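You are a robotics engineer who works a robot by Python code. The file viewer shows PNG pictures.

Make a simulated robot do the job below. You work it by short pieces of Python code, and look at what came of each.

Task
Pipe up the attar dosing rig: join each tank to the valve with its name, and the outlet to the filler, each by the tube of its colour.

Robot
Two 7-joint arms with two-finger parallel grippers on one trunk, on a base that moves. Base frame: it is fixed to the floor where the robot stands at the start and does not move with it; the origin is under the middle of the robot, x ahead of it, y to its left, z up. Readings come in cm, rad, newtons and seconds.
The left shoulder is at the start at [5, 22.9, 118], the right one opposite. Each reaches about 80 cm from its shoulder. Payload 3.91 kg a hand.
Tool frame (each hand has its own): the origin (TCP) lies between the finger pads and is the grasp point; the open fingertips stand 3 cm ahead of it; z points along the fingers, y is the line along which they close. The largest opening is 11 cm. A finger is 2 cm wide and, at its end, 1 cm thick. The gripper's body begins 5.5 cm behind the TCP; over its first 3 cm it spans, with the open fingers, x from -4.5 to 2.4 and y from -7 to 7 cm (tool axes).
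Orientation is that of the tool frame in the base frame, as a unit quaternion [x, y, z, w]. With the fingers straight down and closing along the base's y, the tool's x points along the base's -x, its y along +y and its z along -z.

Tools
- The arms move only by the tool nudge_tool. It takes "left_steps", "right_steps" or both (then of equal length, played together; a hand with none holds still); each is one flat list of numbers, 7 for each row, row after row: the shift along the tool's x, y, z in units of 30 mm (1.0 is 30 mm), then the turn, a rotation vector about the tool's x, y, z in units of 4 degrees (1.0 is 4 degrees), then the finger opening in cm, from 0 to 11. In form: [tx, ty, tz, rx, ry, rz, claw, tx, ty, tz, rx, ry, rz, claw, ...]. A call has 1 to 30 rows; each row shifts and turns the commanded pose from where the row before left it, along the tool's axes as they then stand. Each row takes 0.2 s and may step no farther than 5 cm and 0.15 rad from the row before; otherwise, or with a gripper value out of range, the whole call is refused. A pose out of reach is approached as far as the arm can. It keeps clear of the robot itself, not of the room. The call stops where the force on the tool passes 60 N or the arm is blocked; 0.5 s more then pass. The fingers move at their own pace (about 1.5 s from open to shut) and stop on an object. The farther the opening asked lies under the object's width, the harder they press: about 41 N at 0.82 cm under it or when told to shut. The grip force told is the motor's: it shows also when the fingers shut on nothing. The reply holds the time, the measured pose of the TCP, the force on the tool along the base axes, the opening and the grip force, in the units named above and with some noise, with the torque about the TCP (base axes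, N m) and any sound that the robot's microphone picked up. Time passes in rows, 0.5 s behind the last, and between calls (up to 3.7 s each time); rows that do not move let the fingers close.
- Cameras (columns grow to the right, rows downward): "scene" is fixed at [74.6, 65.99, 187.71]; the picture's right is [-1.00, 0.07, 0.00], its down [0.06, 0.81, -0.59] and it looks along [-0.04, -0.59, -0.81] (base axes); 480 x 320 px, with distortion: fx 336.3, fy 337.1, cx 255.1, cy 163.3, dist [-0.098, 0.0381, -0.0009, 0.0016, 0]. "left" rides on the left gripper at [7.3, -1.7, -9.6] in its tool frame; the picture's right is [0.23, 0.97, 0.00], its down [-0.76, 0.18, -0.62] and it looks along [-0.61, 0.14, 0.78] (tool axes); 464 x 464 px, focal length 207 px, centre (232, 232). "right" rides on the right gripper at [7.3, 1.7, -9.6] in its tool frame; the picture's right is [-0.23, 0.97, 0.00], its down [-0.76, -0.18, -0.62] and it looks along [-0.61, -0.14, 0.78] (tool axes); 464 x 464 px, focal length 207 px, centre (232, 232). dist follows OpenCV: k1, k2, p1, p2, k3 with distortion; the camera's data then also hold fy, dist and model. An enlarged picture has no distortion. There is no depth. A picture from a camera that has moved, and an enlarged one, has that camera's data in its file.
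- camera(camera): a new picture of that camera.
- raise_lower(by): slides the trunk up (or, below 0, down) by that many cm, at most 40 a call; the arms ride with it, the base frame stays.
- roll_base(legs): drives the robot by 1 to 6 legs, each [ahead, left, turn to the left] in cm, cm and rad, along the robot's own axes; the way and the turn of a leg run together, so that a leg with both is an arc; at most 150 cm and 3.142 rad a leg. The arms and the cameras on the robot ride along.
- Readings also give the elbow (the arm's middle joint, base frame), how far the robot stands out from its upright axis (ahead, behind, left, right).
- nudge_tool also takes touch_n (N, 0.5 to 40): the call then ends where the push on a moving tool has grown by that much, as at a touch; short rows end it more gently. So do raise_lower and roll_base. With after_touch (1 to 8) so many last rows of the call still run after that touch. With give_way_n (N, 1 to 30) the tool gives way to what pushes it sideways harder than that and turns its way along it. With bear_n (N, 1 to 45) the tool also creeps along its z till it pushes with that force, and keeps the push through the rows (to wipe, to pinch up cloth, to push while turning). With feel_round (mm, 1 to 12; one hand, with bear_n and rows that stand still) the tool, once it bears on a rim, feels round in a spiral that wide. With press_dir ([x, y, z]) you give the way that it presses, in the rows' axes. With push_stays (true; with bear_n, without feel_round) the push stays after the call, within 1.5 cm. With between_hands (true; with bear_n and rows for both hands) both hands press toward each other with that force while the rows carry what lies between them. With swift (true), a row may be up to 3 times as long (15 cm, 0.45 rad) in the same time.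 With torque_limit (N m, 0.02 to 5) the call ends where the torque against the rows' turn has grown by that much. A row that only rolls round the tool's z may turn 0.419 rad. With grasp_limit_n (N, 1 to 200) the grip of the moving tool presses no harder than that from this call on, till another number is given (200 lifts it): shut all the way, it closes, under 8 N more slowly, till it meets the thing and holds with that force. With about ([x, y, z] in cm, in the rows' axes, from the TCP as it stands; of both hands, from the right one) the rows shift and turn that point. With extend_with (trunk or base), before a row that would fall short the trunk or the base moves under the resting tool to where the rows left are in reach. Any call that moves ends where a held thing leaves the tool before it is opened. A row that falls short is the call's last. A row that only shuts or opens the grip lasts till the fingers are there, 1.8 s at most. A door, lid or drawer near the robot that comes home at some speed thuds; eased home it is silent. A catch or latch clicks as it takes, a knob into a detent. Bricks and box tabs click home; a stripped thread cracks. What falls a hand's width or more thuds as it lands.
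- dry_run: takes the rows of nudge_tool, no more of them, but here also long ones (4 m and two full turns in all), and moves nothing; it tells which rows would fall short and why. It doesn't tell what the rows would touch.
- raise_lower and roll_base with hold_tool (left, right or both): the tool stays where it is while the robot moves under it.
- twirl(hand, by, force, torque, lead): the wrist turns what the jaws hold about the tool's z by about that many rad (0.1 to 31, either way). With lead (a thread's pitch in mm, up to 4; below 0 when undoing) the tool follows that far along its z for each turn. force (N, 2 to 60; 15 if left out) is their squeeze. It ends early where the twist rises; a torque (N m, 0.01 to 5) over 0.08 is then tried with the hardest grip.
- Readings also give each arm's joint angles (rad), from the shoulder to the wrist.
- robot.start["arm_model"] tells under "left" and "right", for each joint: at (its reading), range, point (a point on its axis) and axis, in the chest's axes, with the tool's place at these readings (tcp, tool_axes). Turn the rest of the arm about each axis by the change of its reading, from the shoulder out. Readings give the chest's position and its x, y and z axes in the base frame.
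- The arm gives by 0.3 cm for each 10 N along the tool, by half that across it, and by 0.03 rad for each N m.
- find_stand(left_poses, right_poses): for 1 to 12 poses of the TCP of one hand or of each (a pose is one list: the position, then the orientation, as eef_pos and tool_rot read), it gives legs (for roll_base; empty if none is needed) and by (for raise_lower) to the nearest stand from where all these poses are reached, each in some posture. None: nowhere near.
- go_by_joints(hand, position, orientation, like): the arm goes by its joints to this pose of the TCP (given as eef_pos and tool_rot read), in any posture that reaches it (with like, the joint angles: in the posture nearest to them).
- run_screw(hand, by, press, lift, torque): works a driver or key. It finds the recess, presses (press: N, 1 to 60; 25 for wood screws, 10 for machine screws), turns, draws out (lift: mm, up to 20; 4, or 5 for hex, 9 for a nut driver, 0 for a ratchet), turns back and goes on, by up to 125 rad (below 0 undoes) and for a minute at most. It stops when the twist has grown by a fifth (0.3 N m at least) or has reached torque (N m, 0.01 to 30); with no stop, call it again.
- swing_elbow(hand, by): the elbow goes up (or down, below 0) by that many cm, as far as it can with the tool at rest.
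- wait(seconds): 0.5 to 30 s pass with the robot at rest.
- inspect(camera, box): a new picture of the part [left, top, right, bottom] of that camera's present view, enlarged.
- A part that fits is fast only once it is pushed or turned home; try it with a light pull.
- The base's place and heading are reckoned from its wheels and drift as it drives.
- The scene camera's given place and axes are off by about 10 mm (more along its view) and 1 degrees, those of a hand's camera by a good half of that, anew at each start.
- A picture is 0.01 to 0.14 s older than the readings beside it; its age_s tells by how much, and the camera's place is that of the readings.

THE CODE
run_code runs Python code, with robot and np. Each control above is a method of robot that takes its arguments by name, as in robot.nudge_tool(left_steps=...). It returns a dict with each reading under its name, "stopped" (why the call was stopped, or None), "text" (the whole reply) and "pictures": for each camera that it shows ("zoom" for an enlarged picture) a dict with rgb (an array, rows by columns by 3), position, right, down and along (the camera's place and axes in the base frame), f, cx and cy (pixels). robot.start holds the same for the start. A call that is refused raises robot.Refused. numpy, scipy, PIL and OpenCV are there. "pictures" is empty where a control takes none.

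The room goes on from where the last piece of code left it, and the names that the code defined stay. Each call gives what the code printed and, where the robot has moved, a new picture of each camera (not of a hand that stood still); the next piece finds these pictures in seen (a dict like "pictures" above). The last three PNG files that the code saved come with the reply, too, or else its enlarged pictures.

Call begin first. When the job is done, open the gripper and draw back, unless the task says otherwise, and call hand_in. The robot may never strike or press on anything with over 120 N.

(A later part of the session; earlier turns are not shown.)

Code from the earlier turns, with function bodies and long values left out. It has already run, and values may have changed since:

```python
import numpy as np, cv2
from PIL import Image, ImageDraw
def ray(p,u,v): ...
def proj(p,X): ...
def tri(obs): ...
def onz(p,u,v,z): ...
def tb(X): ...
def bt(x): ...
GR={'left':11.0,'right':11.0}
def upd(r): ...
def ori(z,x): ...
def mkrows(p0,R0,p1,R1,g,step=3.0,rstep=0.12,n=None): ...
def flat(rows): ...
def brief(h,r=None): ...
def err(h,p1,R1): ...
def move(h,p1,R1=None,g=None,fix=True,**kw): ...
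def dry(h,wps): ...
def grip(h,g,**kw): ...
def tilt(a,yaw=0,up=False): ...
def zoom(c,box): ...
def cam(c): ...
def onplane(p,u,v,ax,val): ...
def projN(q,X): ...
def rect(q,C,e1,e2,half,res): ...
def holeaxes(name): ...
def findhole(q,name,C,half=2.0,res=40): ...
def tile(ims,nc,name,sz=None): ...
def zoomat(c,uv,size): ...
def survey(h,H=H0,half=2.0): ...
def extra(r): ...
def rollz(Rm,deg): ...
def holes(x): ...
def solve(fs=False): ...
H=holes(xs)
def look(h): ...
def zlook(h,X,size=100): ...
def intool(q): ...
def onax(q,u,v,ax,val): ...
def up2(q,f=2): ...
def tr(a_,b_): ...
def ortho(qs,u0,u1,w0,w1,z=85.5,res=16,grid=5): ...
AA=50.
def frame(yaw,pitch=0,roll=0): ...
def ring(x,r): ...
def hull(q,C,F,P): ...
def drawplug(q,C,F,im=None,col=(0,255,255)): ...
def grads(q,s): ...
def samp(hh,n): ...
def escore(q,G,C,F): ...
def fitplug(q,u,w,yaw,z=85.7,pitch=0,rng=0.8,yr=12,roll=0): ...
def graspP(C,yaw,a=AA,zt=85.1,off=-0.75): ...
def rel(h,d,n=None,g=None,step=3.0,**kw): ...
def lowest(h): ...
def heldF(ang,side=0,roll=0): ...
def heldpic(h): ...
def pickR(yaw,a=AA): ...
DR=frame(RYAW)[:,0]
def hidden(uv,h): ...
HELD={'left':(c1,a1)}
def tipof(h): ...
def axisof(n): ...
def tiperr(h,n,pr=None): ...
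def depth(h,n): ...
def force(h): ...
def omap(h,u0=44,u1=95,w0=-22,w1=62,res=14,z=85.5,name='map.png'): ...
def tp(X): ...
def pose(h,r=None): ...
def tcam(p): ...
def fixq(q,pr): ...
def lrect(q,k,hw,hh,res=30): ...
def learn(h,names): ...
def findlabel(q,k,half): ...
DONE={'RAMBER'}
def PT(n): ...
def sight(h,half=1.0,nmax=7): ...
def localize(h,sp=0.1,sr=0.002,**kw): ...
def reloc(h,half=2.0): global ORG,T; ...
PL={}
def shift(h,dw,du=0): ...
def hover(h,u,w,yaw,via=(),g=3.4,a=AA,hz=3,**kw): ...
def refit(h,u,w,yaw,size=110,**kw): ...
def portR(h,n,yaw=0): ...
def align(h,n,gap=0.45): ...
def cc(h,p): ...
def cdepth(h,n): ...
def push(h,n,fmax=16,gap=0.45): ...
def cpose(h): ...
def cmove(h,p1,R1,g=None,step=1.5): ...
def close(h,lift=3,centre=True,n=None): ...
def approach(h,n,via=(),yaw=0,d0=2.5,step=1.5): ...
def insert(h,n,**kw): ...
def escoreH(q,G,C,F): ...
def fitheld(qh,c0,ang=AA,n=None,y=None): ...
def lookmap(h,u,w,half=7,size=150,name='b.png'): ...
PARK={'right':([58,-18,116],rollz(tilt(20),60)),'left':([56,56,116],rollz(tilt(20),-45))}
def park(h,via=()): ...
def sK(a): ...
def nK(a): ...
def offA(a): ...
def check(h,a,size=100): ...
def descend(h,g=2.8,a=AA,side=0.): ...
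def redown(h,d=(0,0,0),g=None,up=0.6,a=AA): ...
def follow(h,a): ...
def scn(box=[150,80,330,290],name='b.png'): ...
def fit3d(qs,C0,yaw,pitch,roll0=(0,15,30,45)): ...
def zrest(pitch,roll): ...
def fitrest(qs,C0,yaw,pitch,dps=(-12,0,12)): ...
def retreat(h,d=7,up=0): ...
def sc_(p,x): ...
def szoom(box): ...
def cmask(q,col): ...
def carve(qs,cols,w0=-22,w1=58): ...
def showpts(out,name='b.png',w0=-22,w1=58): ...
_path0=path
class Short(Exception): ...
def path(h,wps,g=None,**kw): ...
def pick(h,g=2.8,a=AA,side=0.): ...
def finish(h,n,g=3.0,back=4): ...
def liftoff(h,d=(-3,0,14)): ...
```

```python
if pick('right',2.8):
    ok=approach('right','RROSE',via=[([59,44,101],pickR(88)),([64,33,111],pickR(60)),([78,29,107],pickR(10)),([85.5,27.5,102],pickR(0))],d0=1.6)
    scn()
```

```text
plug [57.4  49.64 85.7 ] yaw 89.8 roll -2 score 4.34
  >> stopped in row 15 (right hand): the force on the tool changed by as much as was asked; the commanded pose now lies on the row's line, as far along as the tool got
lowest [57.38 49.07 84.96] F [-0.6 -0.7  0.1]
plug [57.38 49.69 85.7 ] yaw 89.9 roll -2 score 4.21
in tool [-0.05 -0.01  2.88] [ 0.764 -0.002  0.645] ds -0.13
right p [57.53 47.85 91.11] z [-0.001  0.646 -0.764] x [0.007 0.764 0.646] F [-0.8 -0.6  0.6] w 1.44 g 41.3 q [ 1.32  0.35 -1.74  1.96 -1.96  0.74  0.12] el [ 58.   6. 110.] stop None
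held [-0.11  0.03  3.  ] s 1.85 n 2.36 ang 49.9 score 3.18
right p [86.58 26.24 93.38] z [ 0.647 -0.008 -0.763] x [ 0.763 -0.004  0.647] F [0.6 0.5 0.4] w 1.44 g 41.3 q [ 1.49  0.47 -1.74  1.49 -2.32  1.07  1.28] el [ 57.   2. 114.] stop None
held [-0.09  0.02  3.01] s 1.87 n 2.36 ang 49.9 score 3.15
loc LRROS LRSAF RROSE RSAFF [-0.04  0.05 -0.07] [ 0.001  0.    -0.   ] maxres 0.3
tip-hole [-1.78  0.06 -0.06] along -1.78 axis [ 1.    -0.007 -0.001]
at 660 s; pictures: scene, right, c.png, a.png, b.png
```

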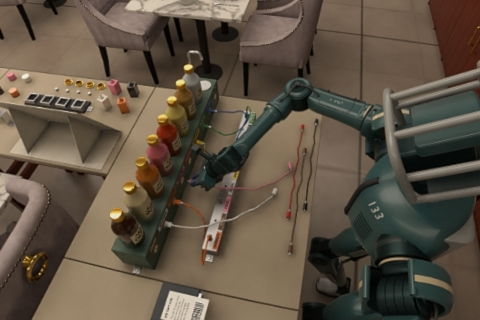

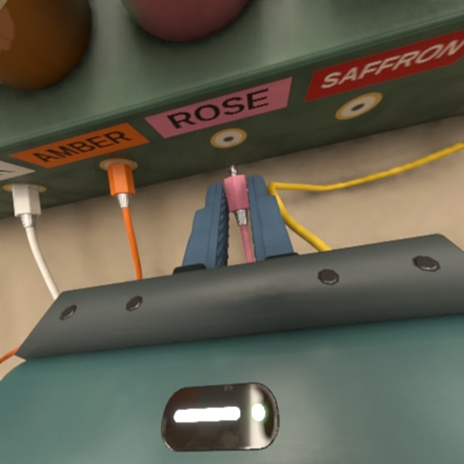

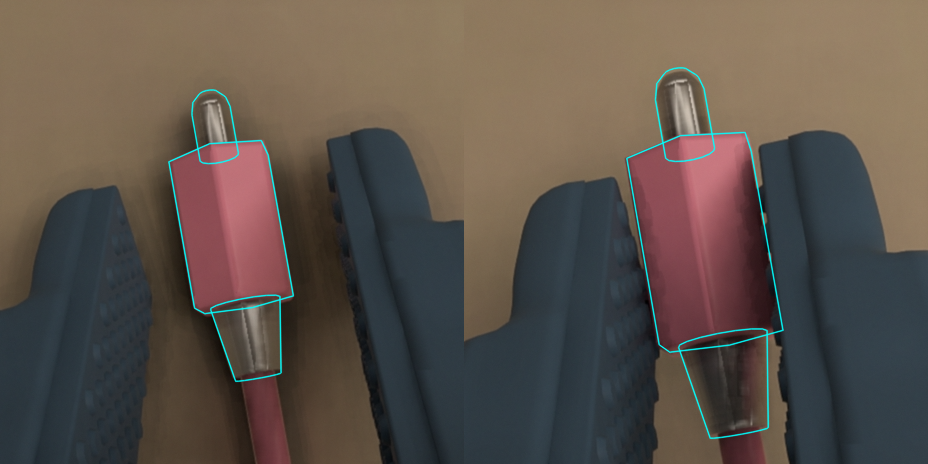

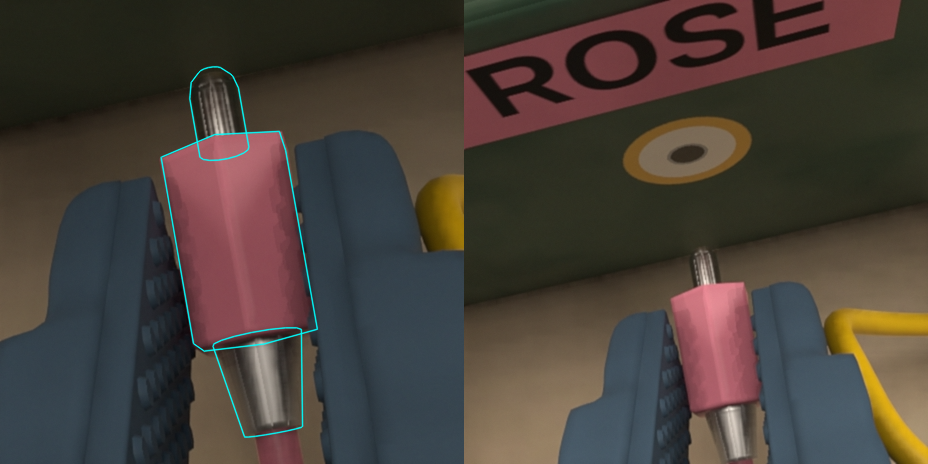

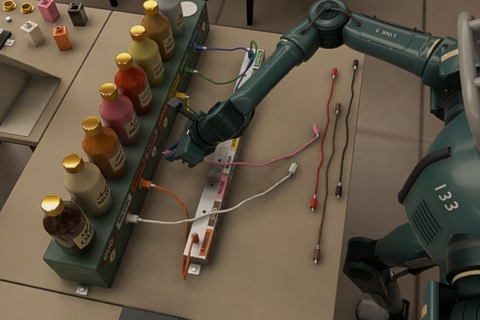

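```python
if insert('right','RROSE'):
    liftoff('right')
    path('right',[([72,24,116],pickR(0,60)),([66,20,118],rollz(tilt(10),90)),([68,16,118],tilt(-5))],g=11);brief('right')
    omap('right',res=12)
    scn()
```

```text
loc LRROS LRSAF RROSE RSAFF [ 0.09 -0.05  0.1 ] [-0.  0.  0.] maxres 0.4
tip-hole [-0.52  0.    0.13] along -0.52 axis [ 1.    -0.007  0.   ]
push 0.23/-0/1 0.29/0/1 0.45/4/2 0.61/3/2 0.63/5/0 0.70/7/2 0.66/9/1 0.76/12/2 1.08/9/1 1.10/10/1 1.11/11/2 1.09/14/2 1.13/19/4 snap False F [-18.7  -3.2   1.4]
at 669 s; pictures: scene, right, a.png
```

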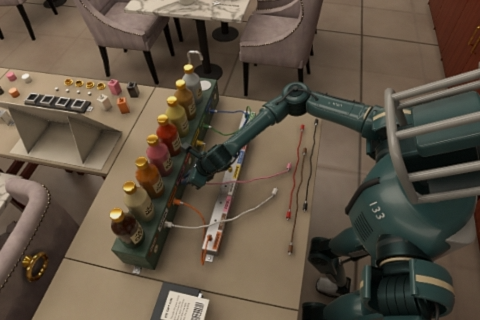

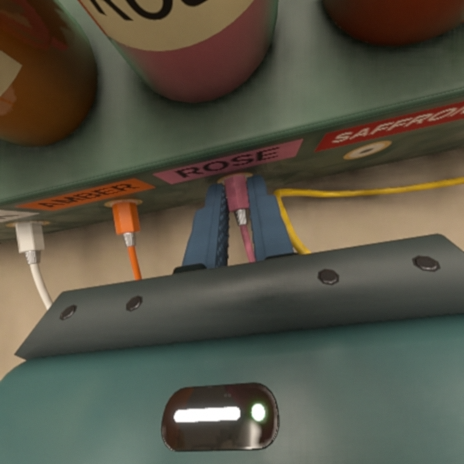

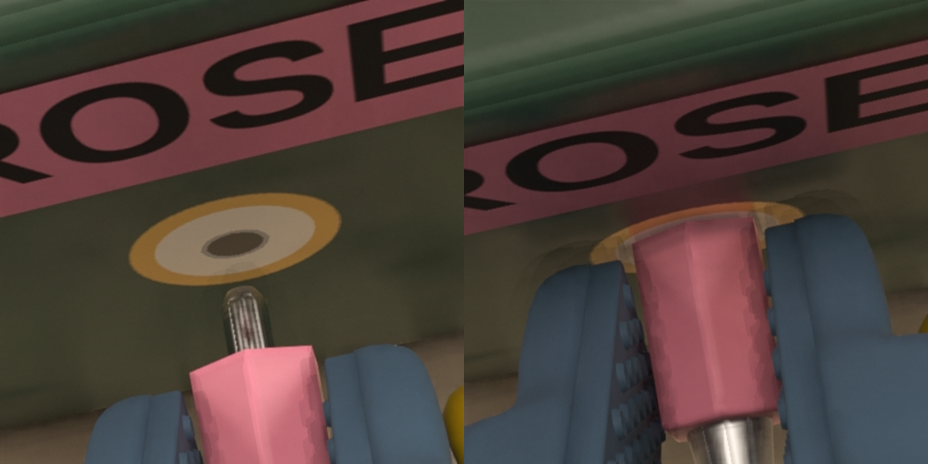

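```python
def insert(h,n,**kw):
    q=align(h,n)
    if push(h,n) or cdepth(h,n)>0.88: return finish(h,n,**kw)
    Image.fromarray(np.hstack([q['rgb'],zlook(h,H[n],78)['rgb']])).save('a.png');return False
if finish('right','RROSE'):
    liftoff('right')
    path('right',[([72,24,116],pickR(0,60)),([66,20,118],rollz(tilt(10),90)),([68,16,118],tilt(-5))],g=11);brief('right')
    omap('right',res=12)
    scn()
```

```text
pull 1.24/-0 1.24/-1 1.21/2 1.28/7
right p [ 67.86  15.91 118.06] z [-0.084 -0.004 -0.996] x [-0.996 -0.     0.084] F [0.5 0.4 0.7] w 11.01 g 0.1 q [ 2.08  0.77 -1.66  1.63 -1.12  1.87 -2.23] el [ 50.  -6. 129.] stop None
at 690 s; pictures: scene, right, a.png, map.png, b.png
```

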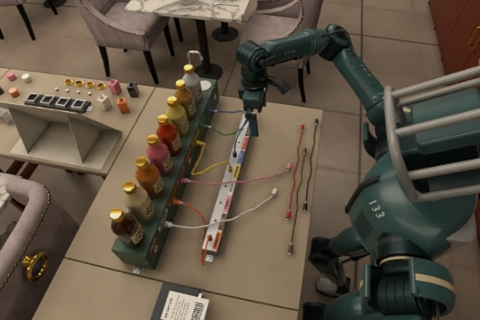

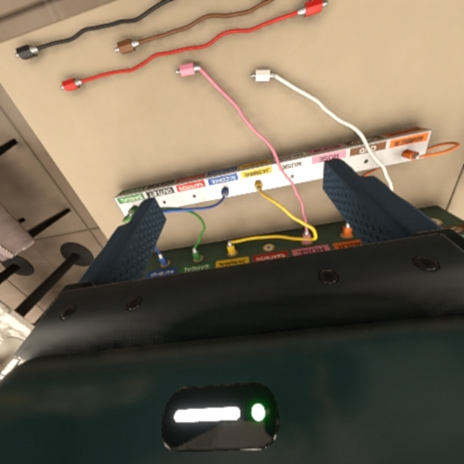

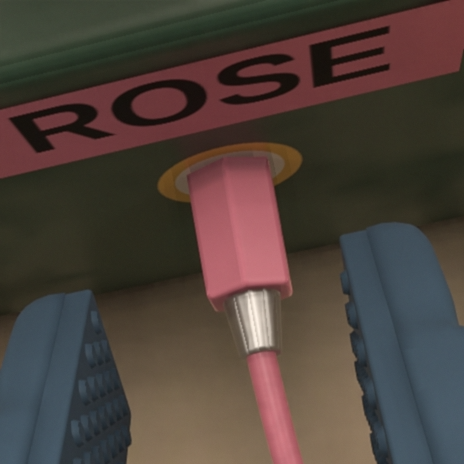

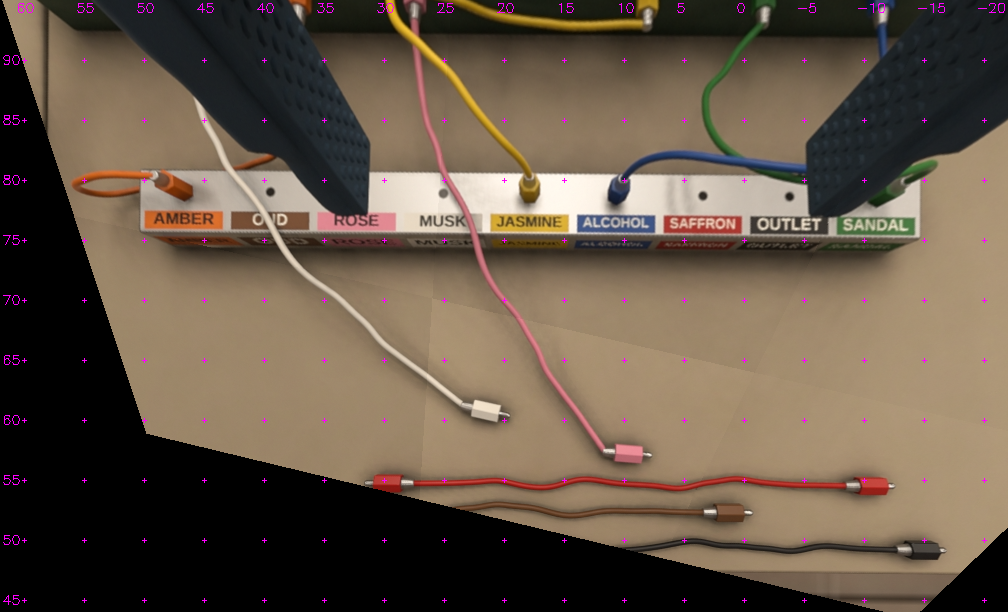

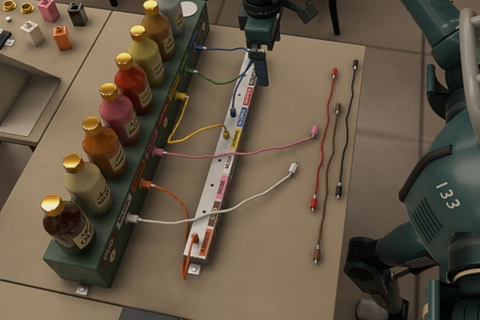

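```python
PARK['right']=([58,-8,118],rollz(tilt(20),60))
park('right')
q=hover('left',57.2,9.7,-93,via=[([62,45,116],tilt(15,45)),([58,22,108],pickR(-90,70))])
if pick('left',2.1): scn()
```

```text
left p [57.31 13.01 92.43] z [-0.038 -0.64  -0.768] x [-0.039 -0.767  0.641] F [-0.5 -0.   0.4] w 3.37 g 0.0 q [ 1.62 -0.18 -1.96  1.53 -1.58  0.48  0.12] el [ 59.  53. 119.] stop None
plug [57.41  9.77 85.7 ] yaw -97.0 roll -9 score 4.23
plug [57.41  9.84 85.7 ] yaw -96.5 roll -8 score 3.92
  >> stopped in row 15 (left hand): the force on the tool changed by as much as was asked; the commanded pose now lies on the row's line, as far along as the tool got
lowest [57.49 10.47 84.93] F [0.3 0.4 0.9]
plug [57.51  9.82 85.7 ] yaw -94.6 roll 2 score 4.29
in tool [-0.01 -0.1   2.88] [ 0.763 -0.039  0.645] ds -0.10
left p [57.7  11.72 91.06] z [-0.071 -0.642 -0.763] x [-0.095 -0.757  0.646] F [0.5 0.1 0.1] w 1.44 g 41.0 q [ 1.54 -0.21 -1.93  1.43 -1.5   0.51 -0.09] el [ 59.  52. 116.] stop None
held [-0.02  0.08  3.07] s 1.97 n 2.36 ang 49.8 score 3.49
at 706 s; pictures: scene, right, left, a.png, c.png, b.png
```

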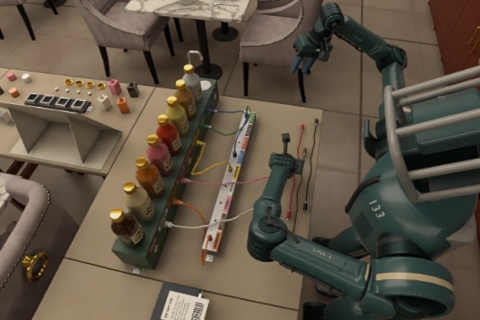

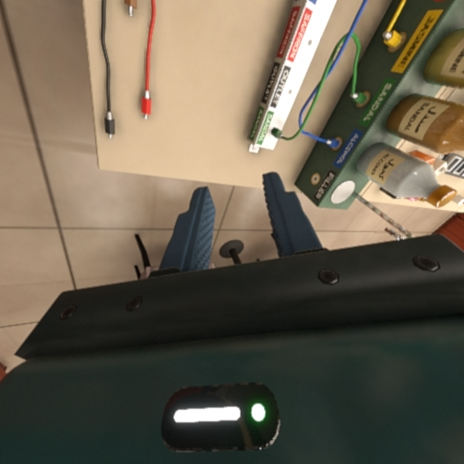

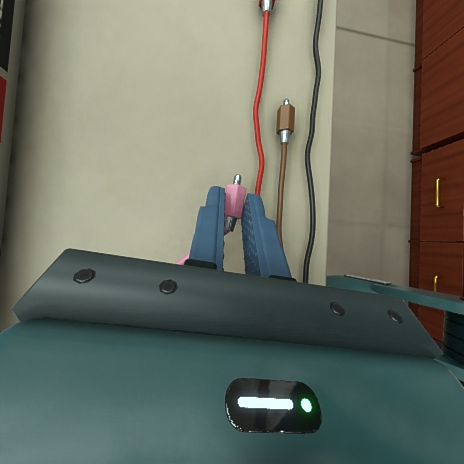

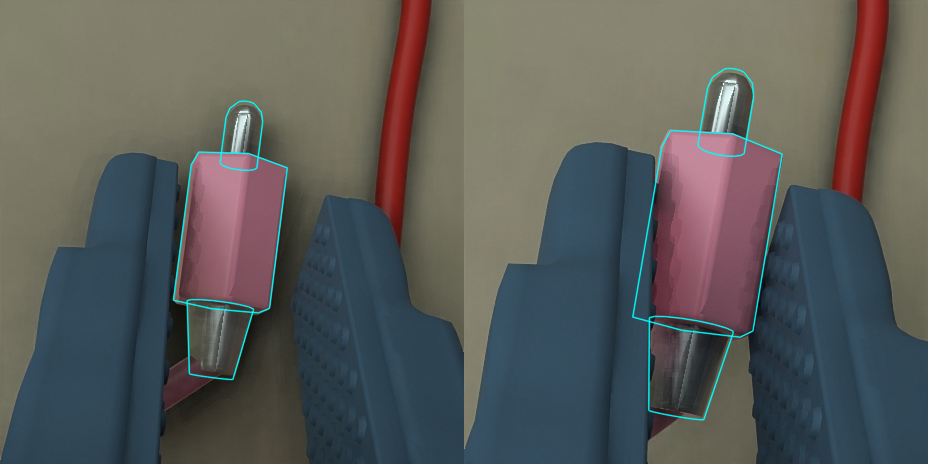

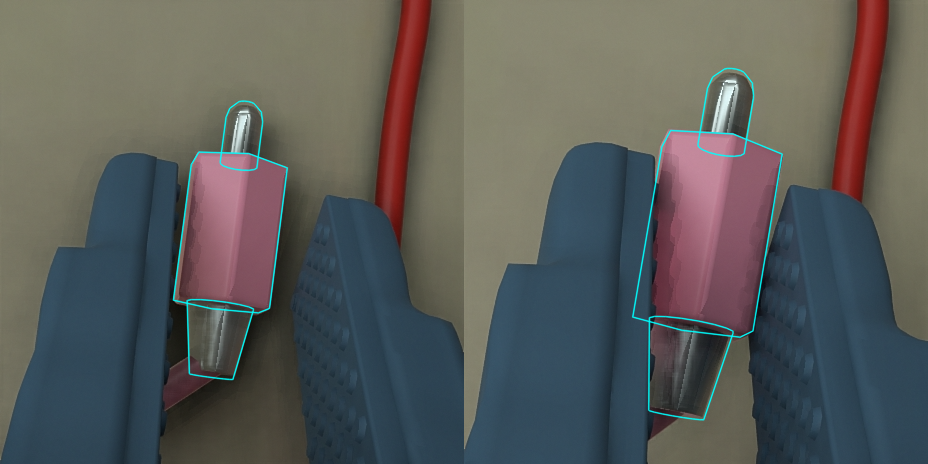

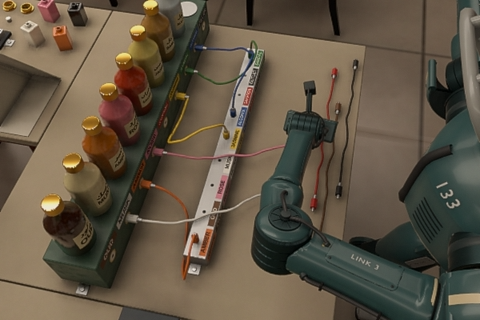

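```python
def sb(box=[140,110,290,280]): return robot.inspect(camera='scene',box=box)['pictures']['zoom']['rgb']
path('left',[([61,14,99],pickR(-93)),([66,24,104],rollz(tilt(30,-40),-70)),([72,34,106],tilt(50))],step=1.5,rstep=0.08);i1=sb()
path('left',[([79,48,106],tilt(50)),([83,48,99],tilt(50))],step=1.2);i2=sb()
path('left',[([82,36,98],tilt(50))],step=1.0);i3=sb()
path('left',[([75.5,31,98],tilt(50))],step=1.0);i4=sb();brief('left')
tile([i1,i2,i3,i4],2,'a.png')
```

```text
left p [75.46 31.11 98.  ] z [ 0.765 -0.001 -0.644] x [-0.644 -0.001 -0.765] F [-0.5  0.6 -0.1] w 1.23 g 41.3 q [ 1.84 -0.05 -2.09  1.66 -2.26  1.24 -1.14] el [ 59.  57. 125.] stop None
at 723 s; pictures: scene, left, a.png
```

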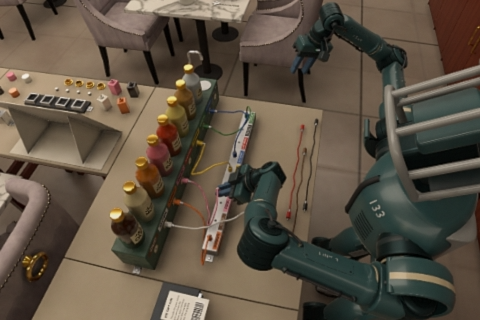

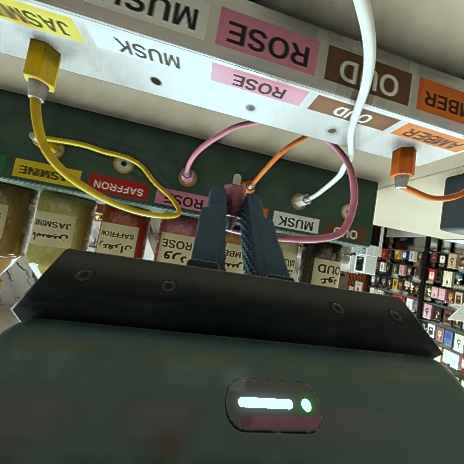

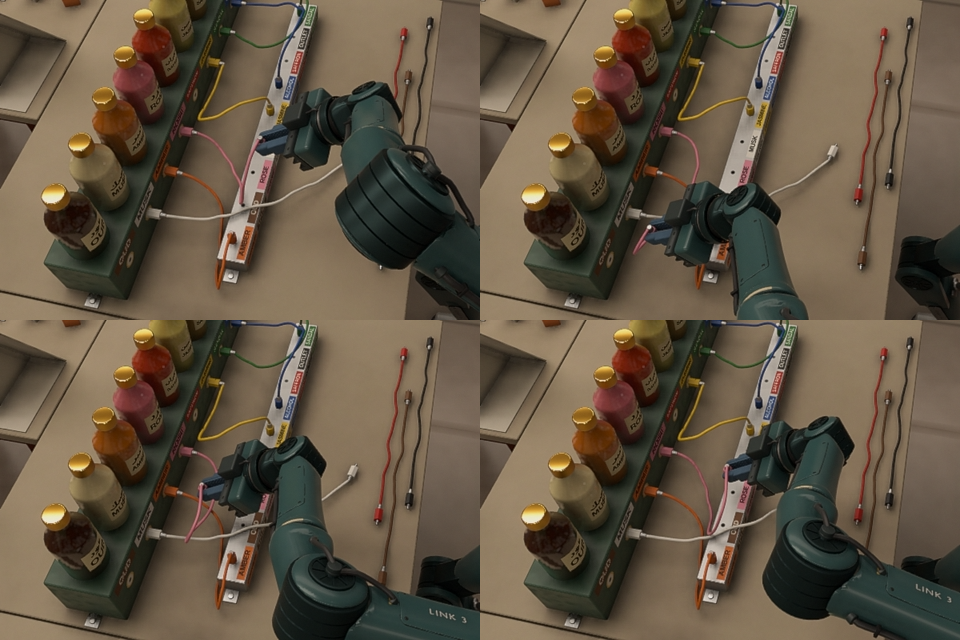

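```python
ok=approach('left','VROSE')
```

```text
left p [75.09 30.86 95.39] z [ 0.765 -0.001 -0.644] x [-0.644 -0.001 -0.765] F [ 0.  -0.1 -0.4] w 1.23 g 41.2 q [ 1.79 -0.08 -2.12  1.65 -2.31  1.24 -1.1 ] el [ 59.  56. 124.] stop None
held [-0.04  0.05  3.06] s 1.94 n 2.36 ang 49.8 score 4.22
loc LVROS LVMUS VROSE VMUSK LVOUD VOUD LRROS [-0.15 -0.04 -0.06] [-0.001  0.     0.   ] maxres 0.7
tip-hole [ 0.04 -0.16  2.33] along -2.33 axis [ 0.004 -0.003 -1.   ]
at 724 s; pictures: scene, left, a.png
```

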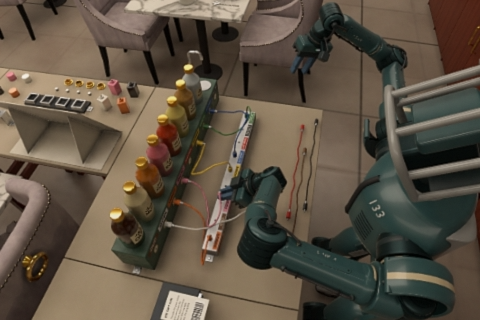

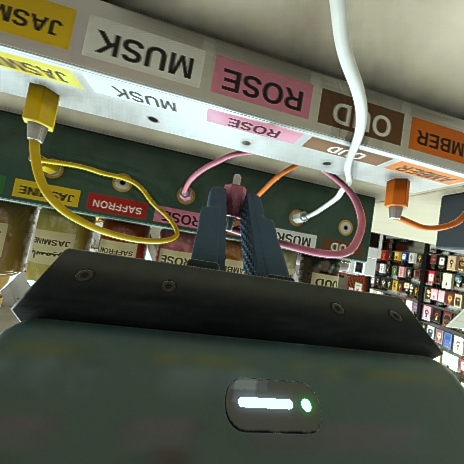

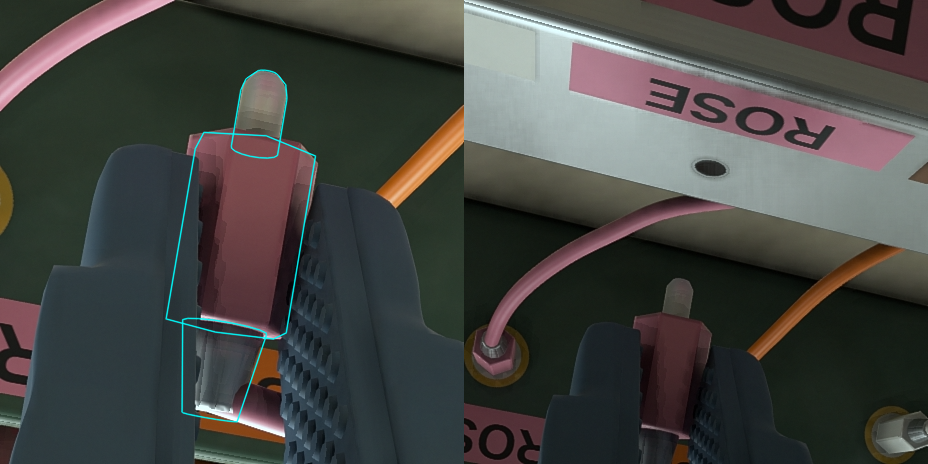

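```python
if insert('left','VROSE'):
    retreat('left',6);brief('left')
    path('left',[([64,30,112],tilt(20))],touch_n=3)
    scn()
```

```text
loc LVROS LVMUS VROSE VMUSK VOUD LRROS LRSAF [-0.21  0.07 -0.05] [-0.001 -0.    -0.   ] maxres 0.6
tip-hole [ 0.09 -0.04  0.44] along -0.44 axis [ 0.004 -0.002 -1.   ]
  >> heard: snap
push 0.03/0/1 0.26/1/0 0.31/1/1 0.57/4/2 0.39/5/2 0.61/7/3 0.61/9/1 0.64/9/2 0.66/11/2 1.10/9/1 1.21/12/3 1.08/13/3 1.11/15/2 1.07/17/3 snap True F [ 1.3  2.6 17.1]
pull 1.14/-5 1.07/-2 1.07/-2 1.18/-1 1.18/2 1.06/5
left p [67.56 31.04 99.73] z [ 0.766  0.003 -0.643] x [-0.643  0.    -0.766] F [-0.1 -1.2  0. ] w 2.98 g 0.0 q [ 1.9  -0.07 -2.01  1.92 -2.22  1.44 -0.99] el [ 59.  57. 127.] stop None
at 750 s; pictures: scene, left, a.png, b.png
```

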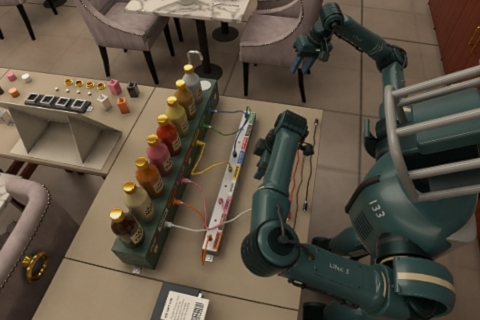

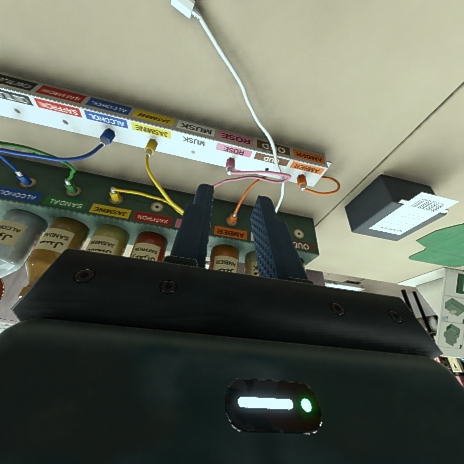

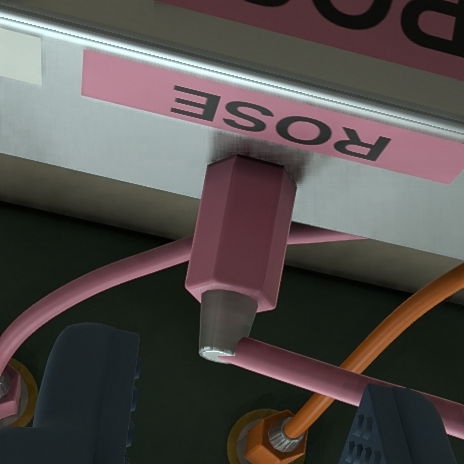

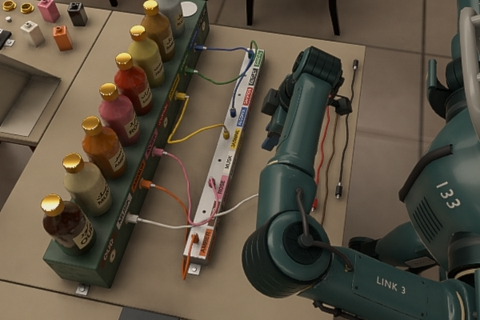

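```python
park('left',via=[([62,55,116],tilt(20))])
q=hover('right',54.8,29.7,90,via=[([58,20,112],rollz(tilt(10),90))])
if pick('right',2.3):
    path('right',[([55.5,38,93.5],pickR(90)),([56,47,96],pickR(88)),([62,33,111],pickR(60)),([77,20,108],pickR(10)),([86.8,17.7,101],pickR(0))],step=1.5,rstep=0.08);brief('right')
    scn()
```

```text
right p [54.69 26.39 92.55] z [-0.001  0.642 -0.767] x [-0.003  0.767  0.642] F [-0.2 -0.1 -0.5] w 3.44 g 0.0 q [ 1.46  1.13 -1.88  2.34 -1.56  0.67 -0.52] el [ 43. -13. 115.] stop None
plug [54.84 29.54 85.7 ] yaw 89.4 roll -2 score 4.54
plug [54.74 29.52 85.7 ] yaw 89.9 roll -2 score 4.49
  >> stopped in row 15 (right hand): the force on the tool changed by as much as was asked; the commanded pose now lies on the row's line, as far along as the tool got
lowest [54.91 28.87 85.03] F [0.2 0.1 1. ]
plug [54.84 29.58 85.7 ] yaw 90.0 roll -2 score 4.49
in tool [-0.02 -0.07  2.99] [ 0.767 -0.003  0.642] ds -0.04
right p [54.79 27.6  90.86] z [ 0.003  0.64  -0.768] x [0.002 0.768 0.64 ] F [ 0.1 -0.4 -0.5] w 1.45 g 40.9 q [ 1.4   1.08 -1.88  2.31 -1.66  0.64 -0.44] el [ 45. -12. 114.] stop None
held [-0.02  0.03  3.06] s 1.94 n 2.36 ang 50.1 score 3.73
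right p [ 86.96  17.66 101.08] z [ 0.64   0.001 -0.769] x [0.769 0.002 0.64 ] F [0.4 0.2 0.7] w 1.45 g 41.1 q [ 1.58  0.7  -1.64  1.57 -2.15  1.09  1.03] el [ 54.  -4. 118.] stop None
at 776 s; pictures: scene, right, left, a.png, c.png, b.png
```

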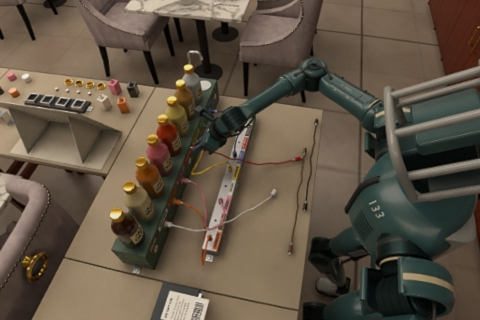

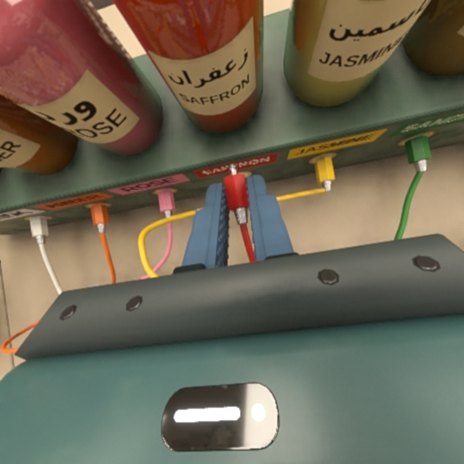

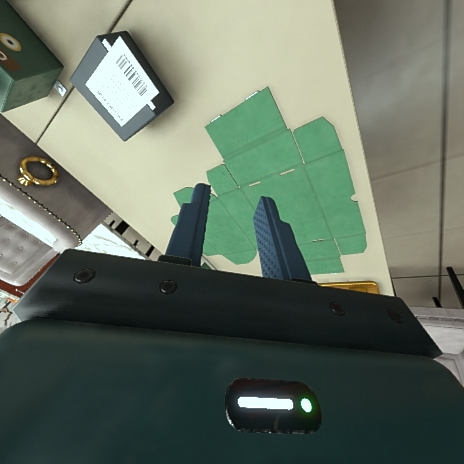

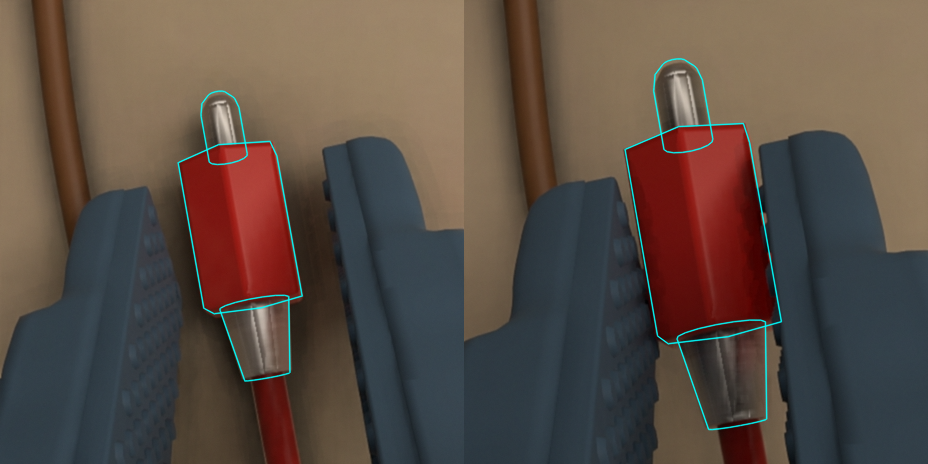

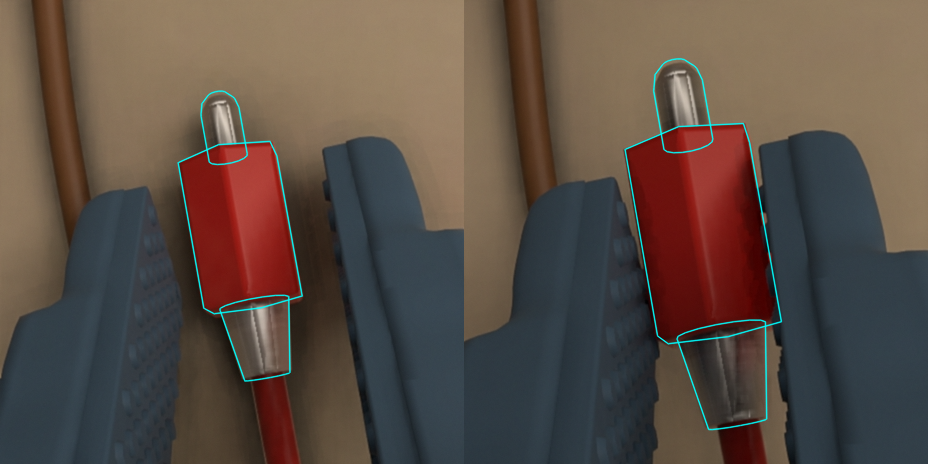

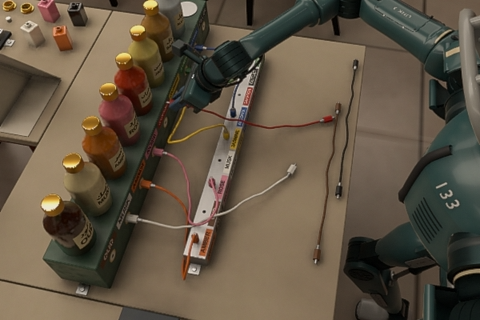

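```python
Rm=portR('right','RSAFFRON');t=Rm@tipof('right')
path('right',[(H['RSAFFRON']-1.4*DR-t+[0,0,6],Rm),(H['RSAFFRON']-1.4*DR-t,Rm)],step=0.5,touch_n=4);brief('right')
c,an,im=fitheld(heldpic('right'),*HELD['right'])
PL['righte']=tiperr('right','RSAFFRON')
q=zlook('right',H['RSAFFRON']-1.5*DR,130);tile([im,q['rgb']],2,'a.png');scn()
```

```text
right p [86.8  17.89 93.51] z [ 0.64  -0.005 -0.768] x [ 0.768 -0.004  0.64 ] F [ 0.9 -0.6  0.3] w 1.45 g 40.9 q [ 1.46  0.68 -1.7   1.54 -2.29  0.98  1.14] el [ 54.  -3. 114.] stop None
held [-0.01  0.11  3.07] s 1.96 n 2.36 ang 50.1 score 3.28
loc LRSAF LRJAS RSAFF LRROS [ 0.03  0.06 -0.12] [-0.  0. -0.] maxres 0.7
tip-hole [-1.43  0.09  0.  ] along -1.43 axis [ 1.    -0.007 -0.003]
at 780 s; pictures: scene, right, a.png, b.png
```

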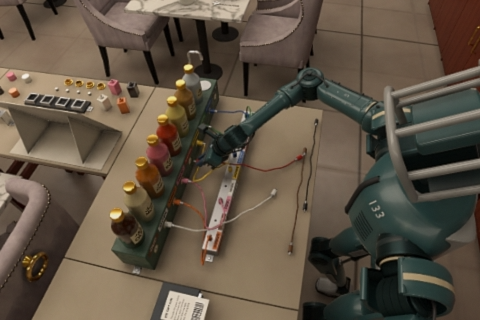

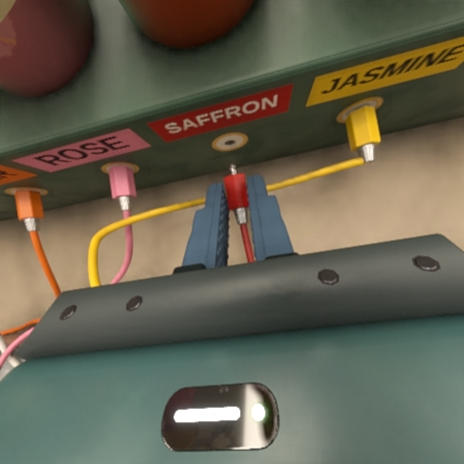

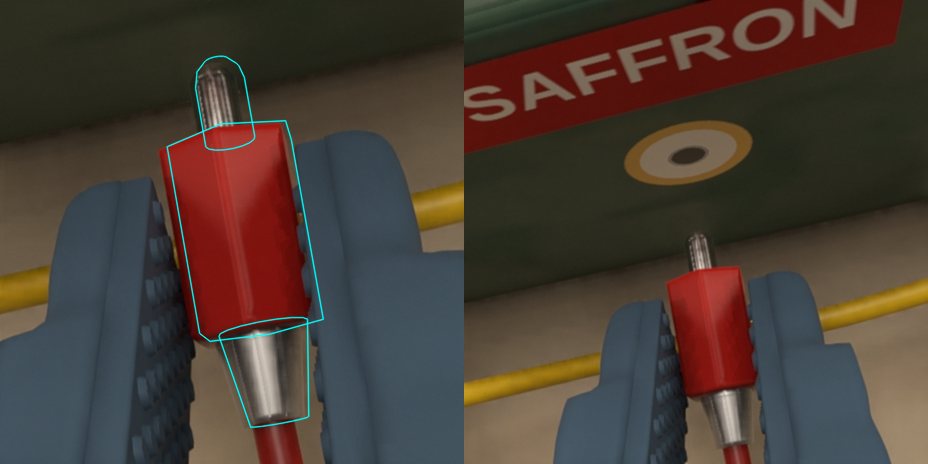

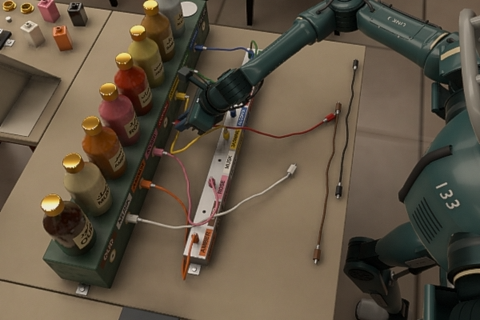

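```python
if insert('right','RSAFFRON'):
    liftoff('right')
    path('right',[([72,16,116],pickR(0,60)),([66,14,118],rollz(tilt(10),90)),([66,12,118],tilt(-8))],g=11);brief('right')
    omap('right',res=12)
    scn()
```

```text
loc LRSAF LRJAS RSAFF LRROS [ 0.08 -0.03 -0.01] [-0.  0. -0.] maxres 0.4
tip-hole [-0.41  0.06  0.05] along -0.41 axis [ 1.    -0.007  0.004]
  >> heard: snap
push 0.08/-1/0 0.14/-1/1 0.52/1/1 0.49/2/2 0.50/3/2 0.74/5/1 0.74/7/1 0.73/10/1 0.75/11/2 1.11/9/1 1.15/9/1 1.21/15/1 1.22/18/1 snap True F [-18.   -0.8  -0.4]
pull 1.14/-0 1.14/2 1.22/5
right p [ 66.06  12.06 118.2 ] z [-0.143 -0.001 -0.99 ] x [-0.99   0.     0.143] F [-0.9  0.5 -0.3] w 10.98 g 0.1 q [ 2.14  0.86 -1.74  1.66 -1.06  1.9  -2.3 ] el [ 48.  -8. 130.] stop None
at 811 s; pictures: scene, right, a.png, map.png, b.png
```

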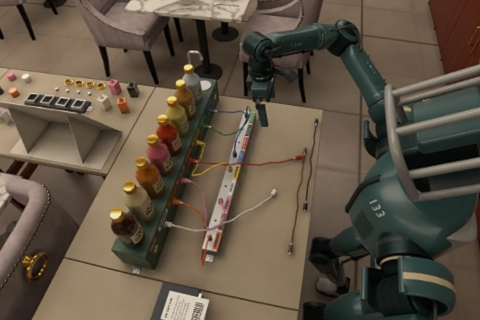

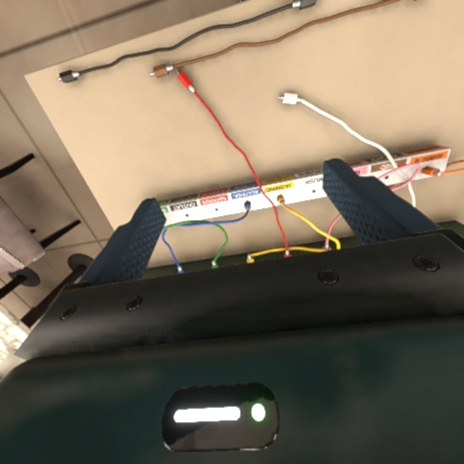

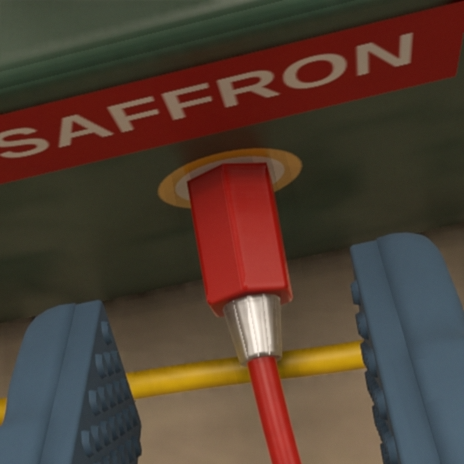

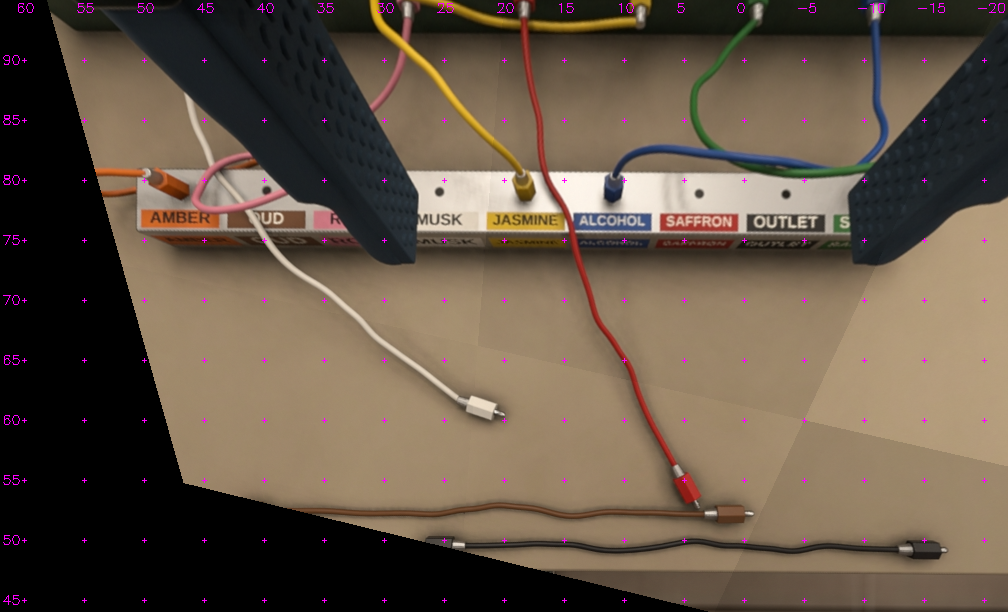

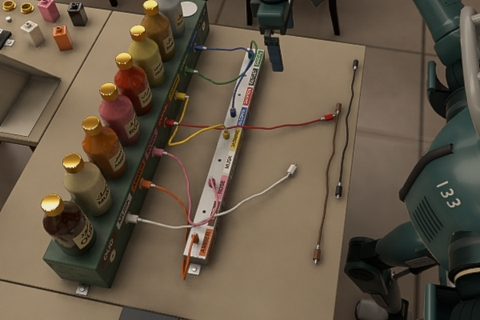

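```python
park('right')
q=hover('left',61,21.8,-108,via=[([62,45,116],tilt(15,45)),([62,30,108],pickR(-100,70))])
if pick('left',2.8):
    path('left',[([63,27,98],pickR(-105)),([63,40,104],rollz(tilt(30,-40),-70)),([66,52,108],tilt(50))],step=1.2,rstep=0.08,touch_n=5);i1=sb()
    path('left',[([77,52,116],tilt(50))],step=1.0,touch_n=4);i2=sb();brief('left')
    tile([i1,i2],2,'b.png')
```

```text
left p [61.97 24.77 92.56] z [-0.204 -0.61  -0.766] x [-0.236 -0.729  0.643] F [-0.2  0.3  0.5] w 3.34 g 0.0 q [ 1.34  0.22 -1.63  1.61 -1.4   0.88 -0.65] el [ 59.  65. 111.] stop None
plug [61.12 21.95 85.7 ] yaw -108.3 roll -0 score 4.96
plug [61.25 21.88 85.7 ] yaw -108.4 roll 1 score 4.80
  >> stopped in row 16 (left hand): the force on the tool changed by as much as was asked; the commanded pose now lies on the row's line, as far along as the tool got
lowest [61.33 22.64 84.94] F [-0.3  0.7  0.8]
plug [61.23 21.87 85.7 ] yaw -108.4 roll 1 score 5.02
in tool [ 0.07 -0.15  2.96] [0.769 0.002 0.639] ds 0.01
left p [61.76 23.82 90.98] z [-0.201 -0.607 -0.769] x [-0.243 -0.729  0.64 ] F [-0.5 -0.7 -0.2] w 1.44 g 40.9 q [ 1.31  0.19 -1.64  1.57 -1.43  0.86 -0.66] el [ 59.  64. 109.] stop None
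held [0.01 0.04 3.07] s 1.97 n 2.36 ang 50.3 score 3.33
left p [ 77.26  52.22 115.98] z [ 0.767  0.009 -0.642] x [-0.642  0.003 -0.767] F [-0.   0.8  0.3] w 1.44 g 40.9 q [ 2.13  0.72 -1.88  2.01 -2.03  1.23 -1.73] el [ 50.  79. 130.] stop None
at 847 s; pictures: scene, right, left, a.png, c.png, b.png
```

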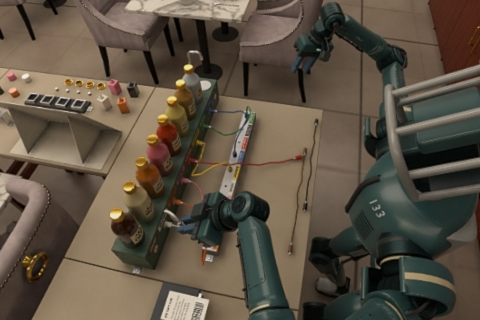

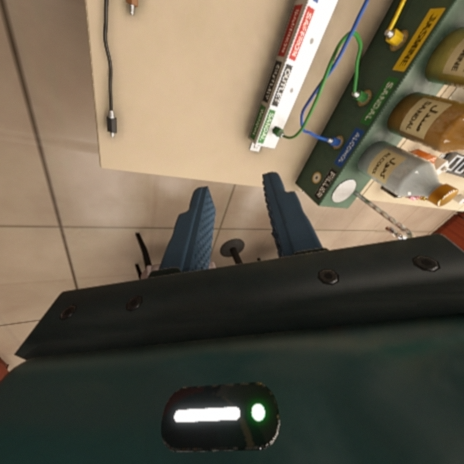

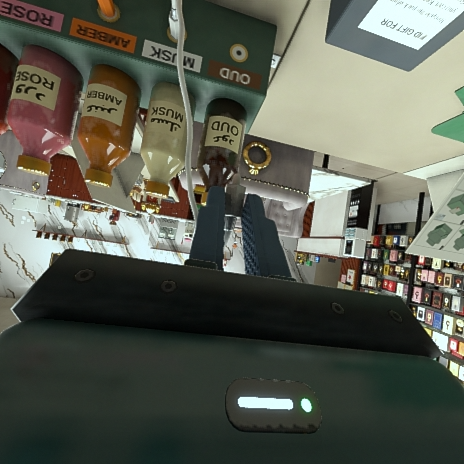

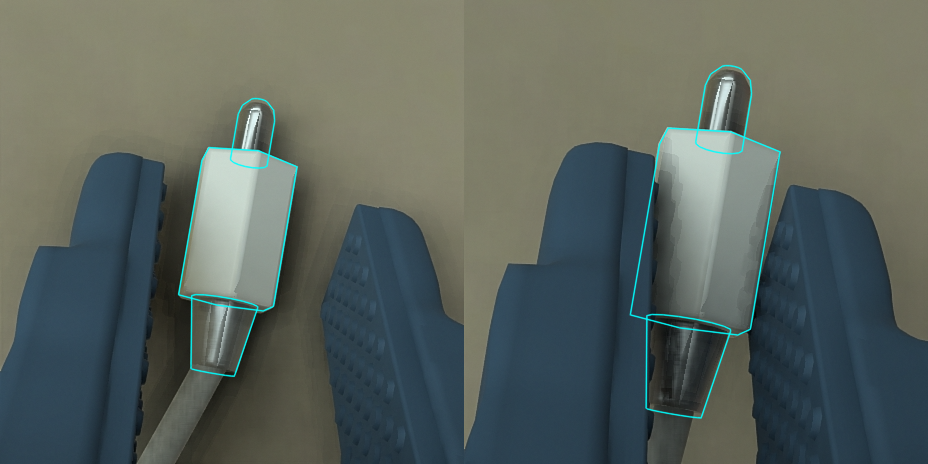

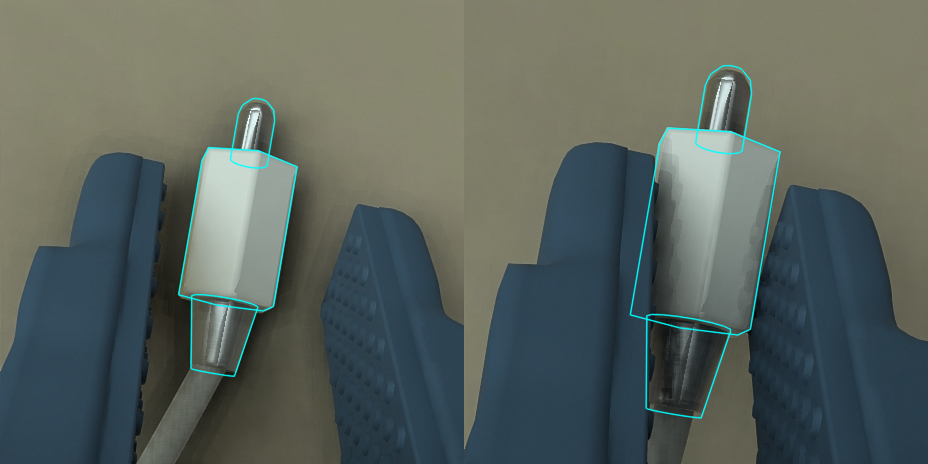

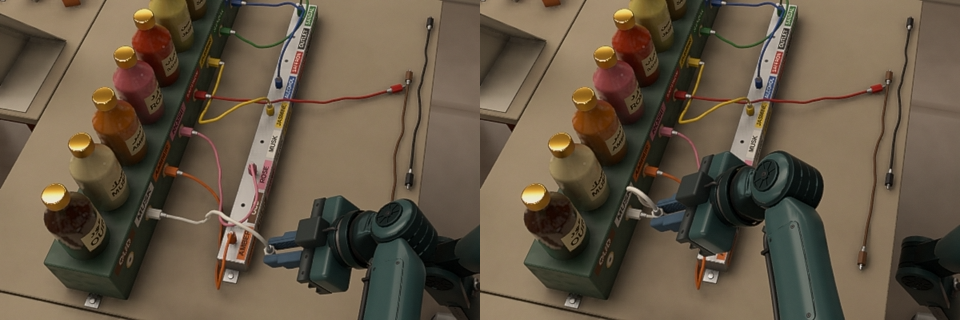

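```python
path('left',[([75,36,113],tilt(50)),([74,24,104],tilt(50))],step=1.2,touch_n=4)
ok=approach('left','VMUSK');scn()
```

```text
left p [75.03 24.37 95.84] z [ 0.767 -0.001 -0.642] x [-0.642 -0.004 -0.767] F [-0.1 -0.3  0. ] w 1.44 g 40.6 q [ 1.71 -0.24 -2.04  1.42 -2.27  1.28 -1.2 ] el [ 59.  51. 121.] stop None
held [-0.02  0.04  3.05] s 1.94 n 2.36 ang 50.3 score 4.45
loc LVMUS LVJAS VMUSK LVOUD VOUD LRJAS LRMUS [-0.15  0.06 -0.05] [-0.002  0.    -0.   ] maxres 0.6
tip-hole [-0.06 -0.09  2.63] along -2.63 axis [-0.003 -0.004 -1.   ]
at 862 s; pictures: scene, left, a.png, b.png
```

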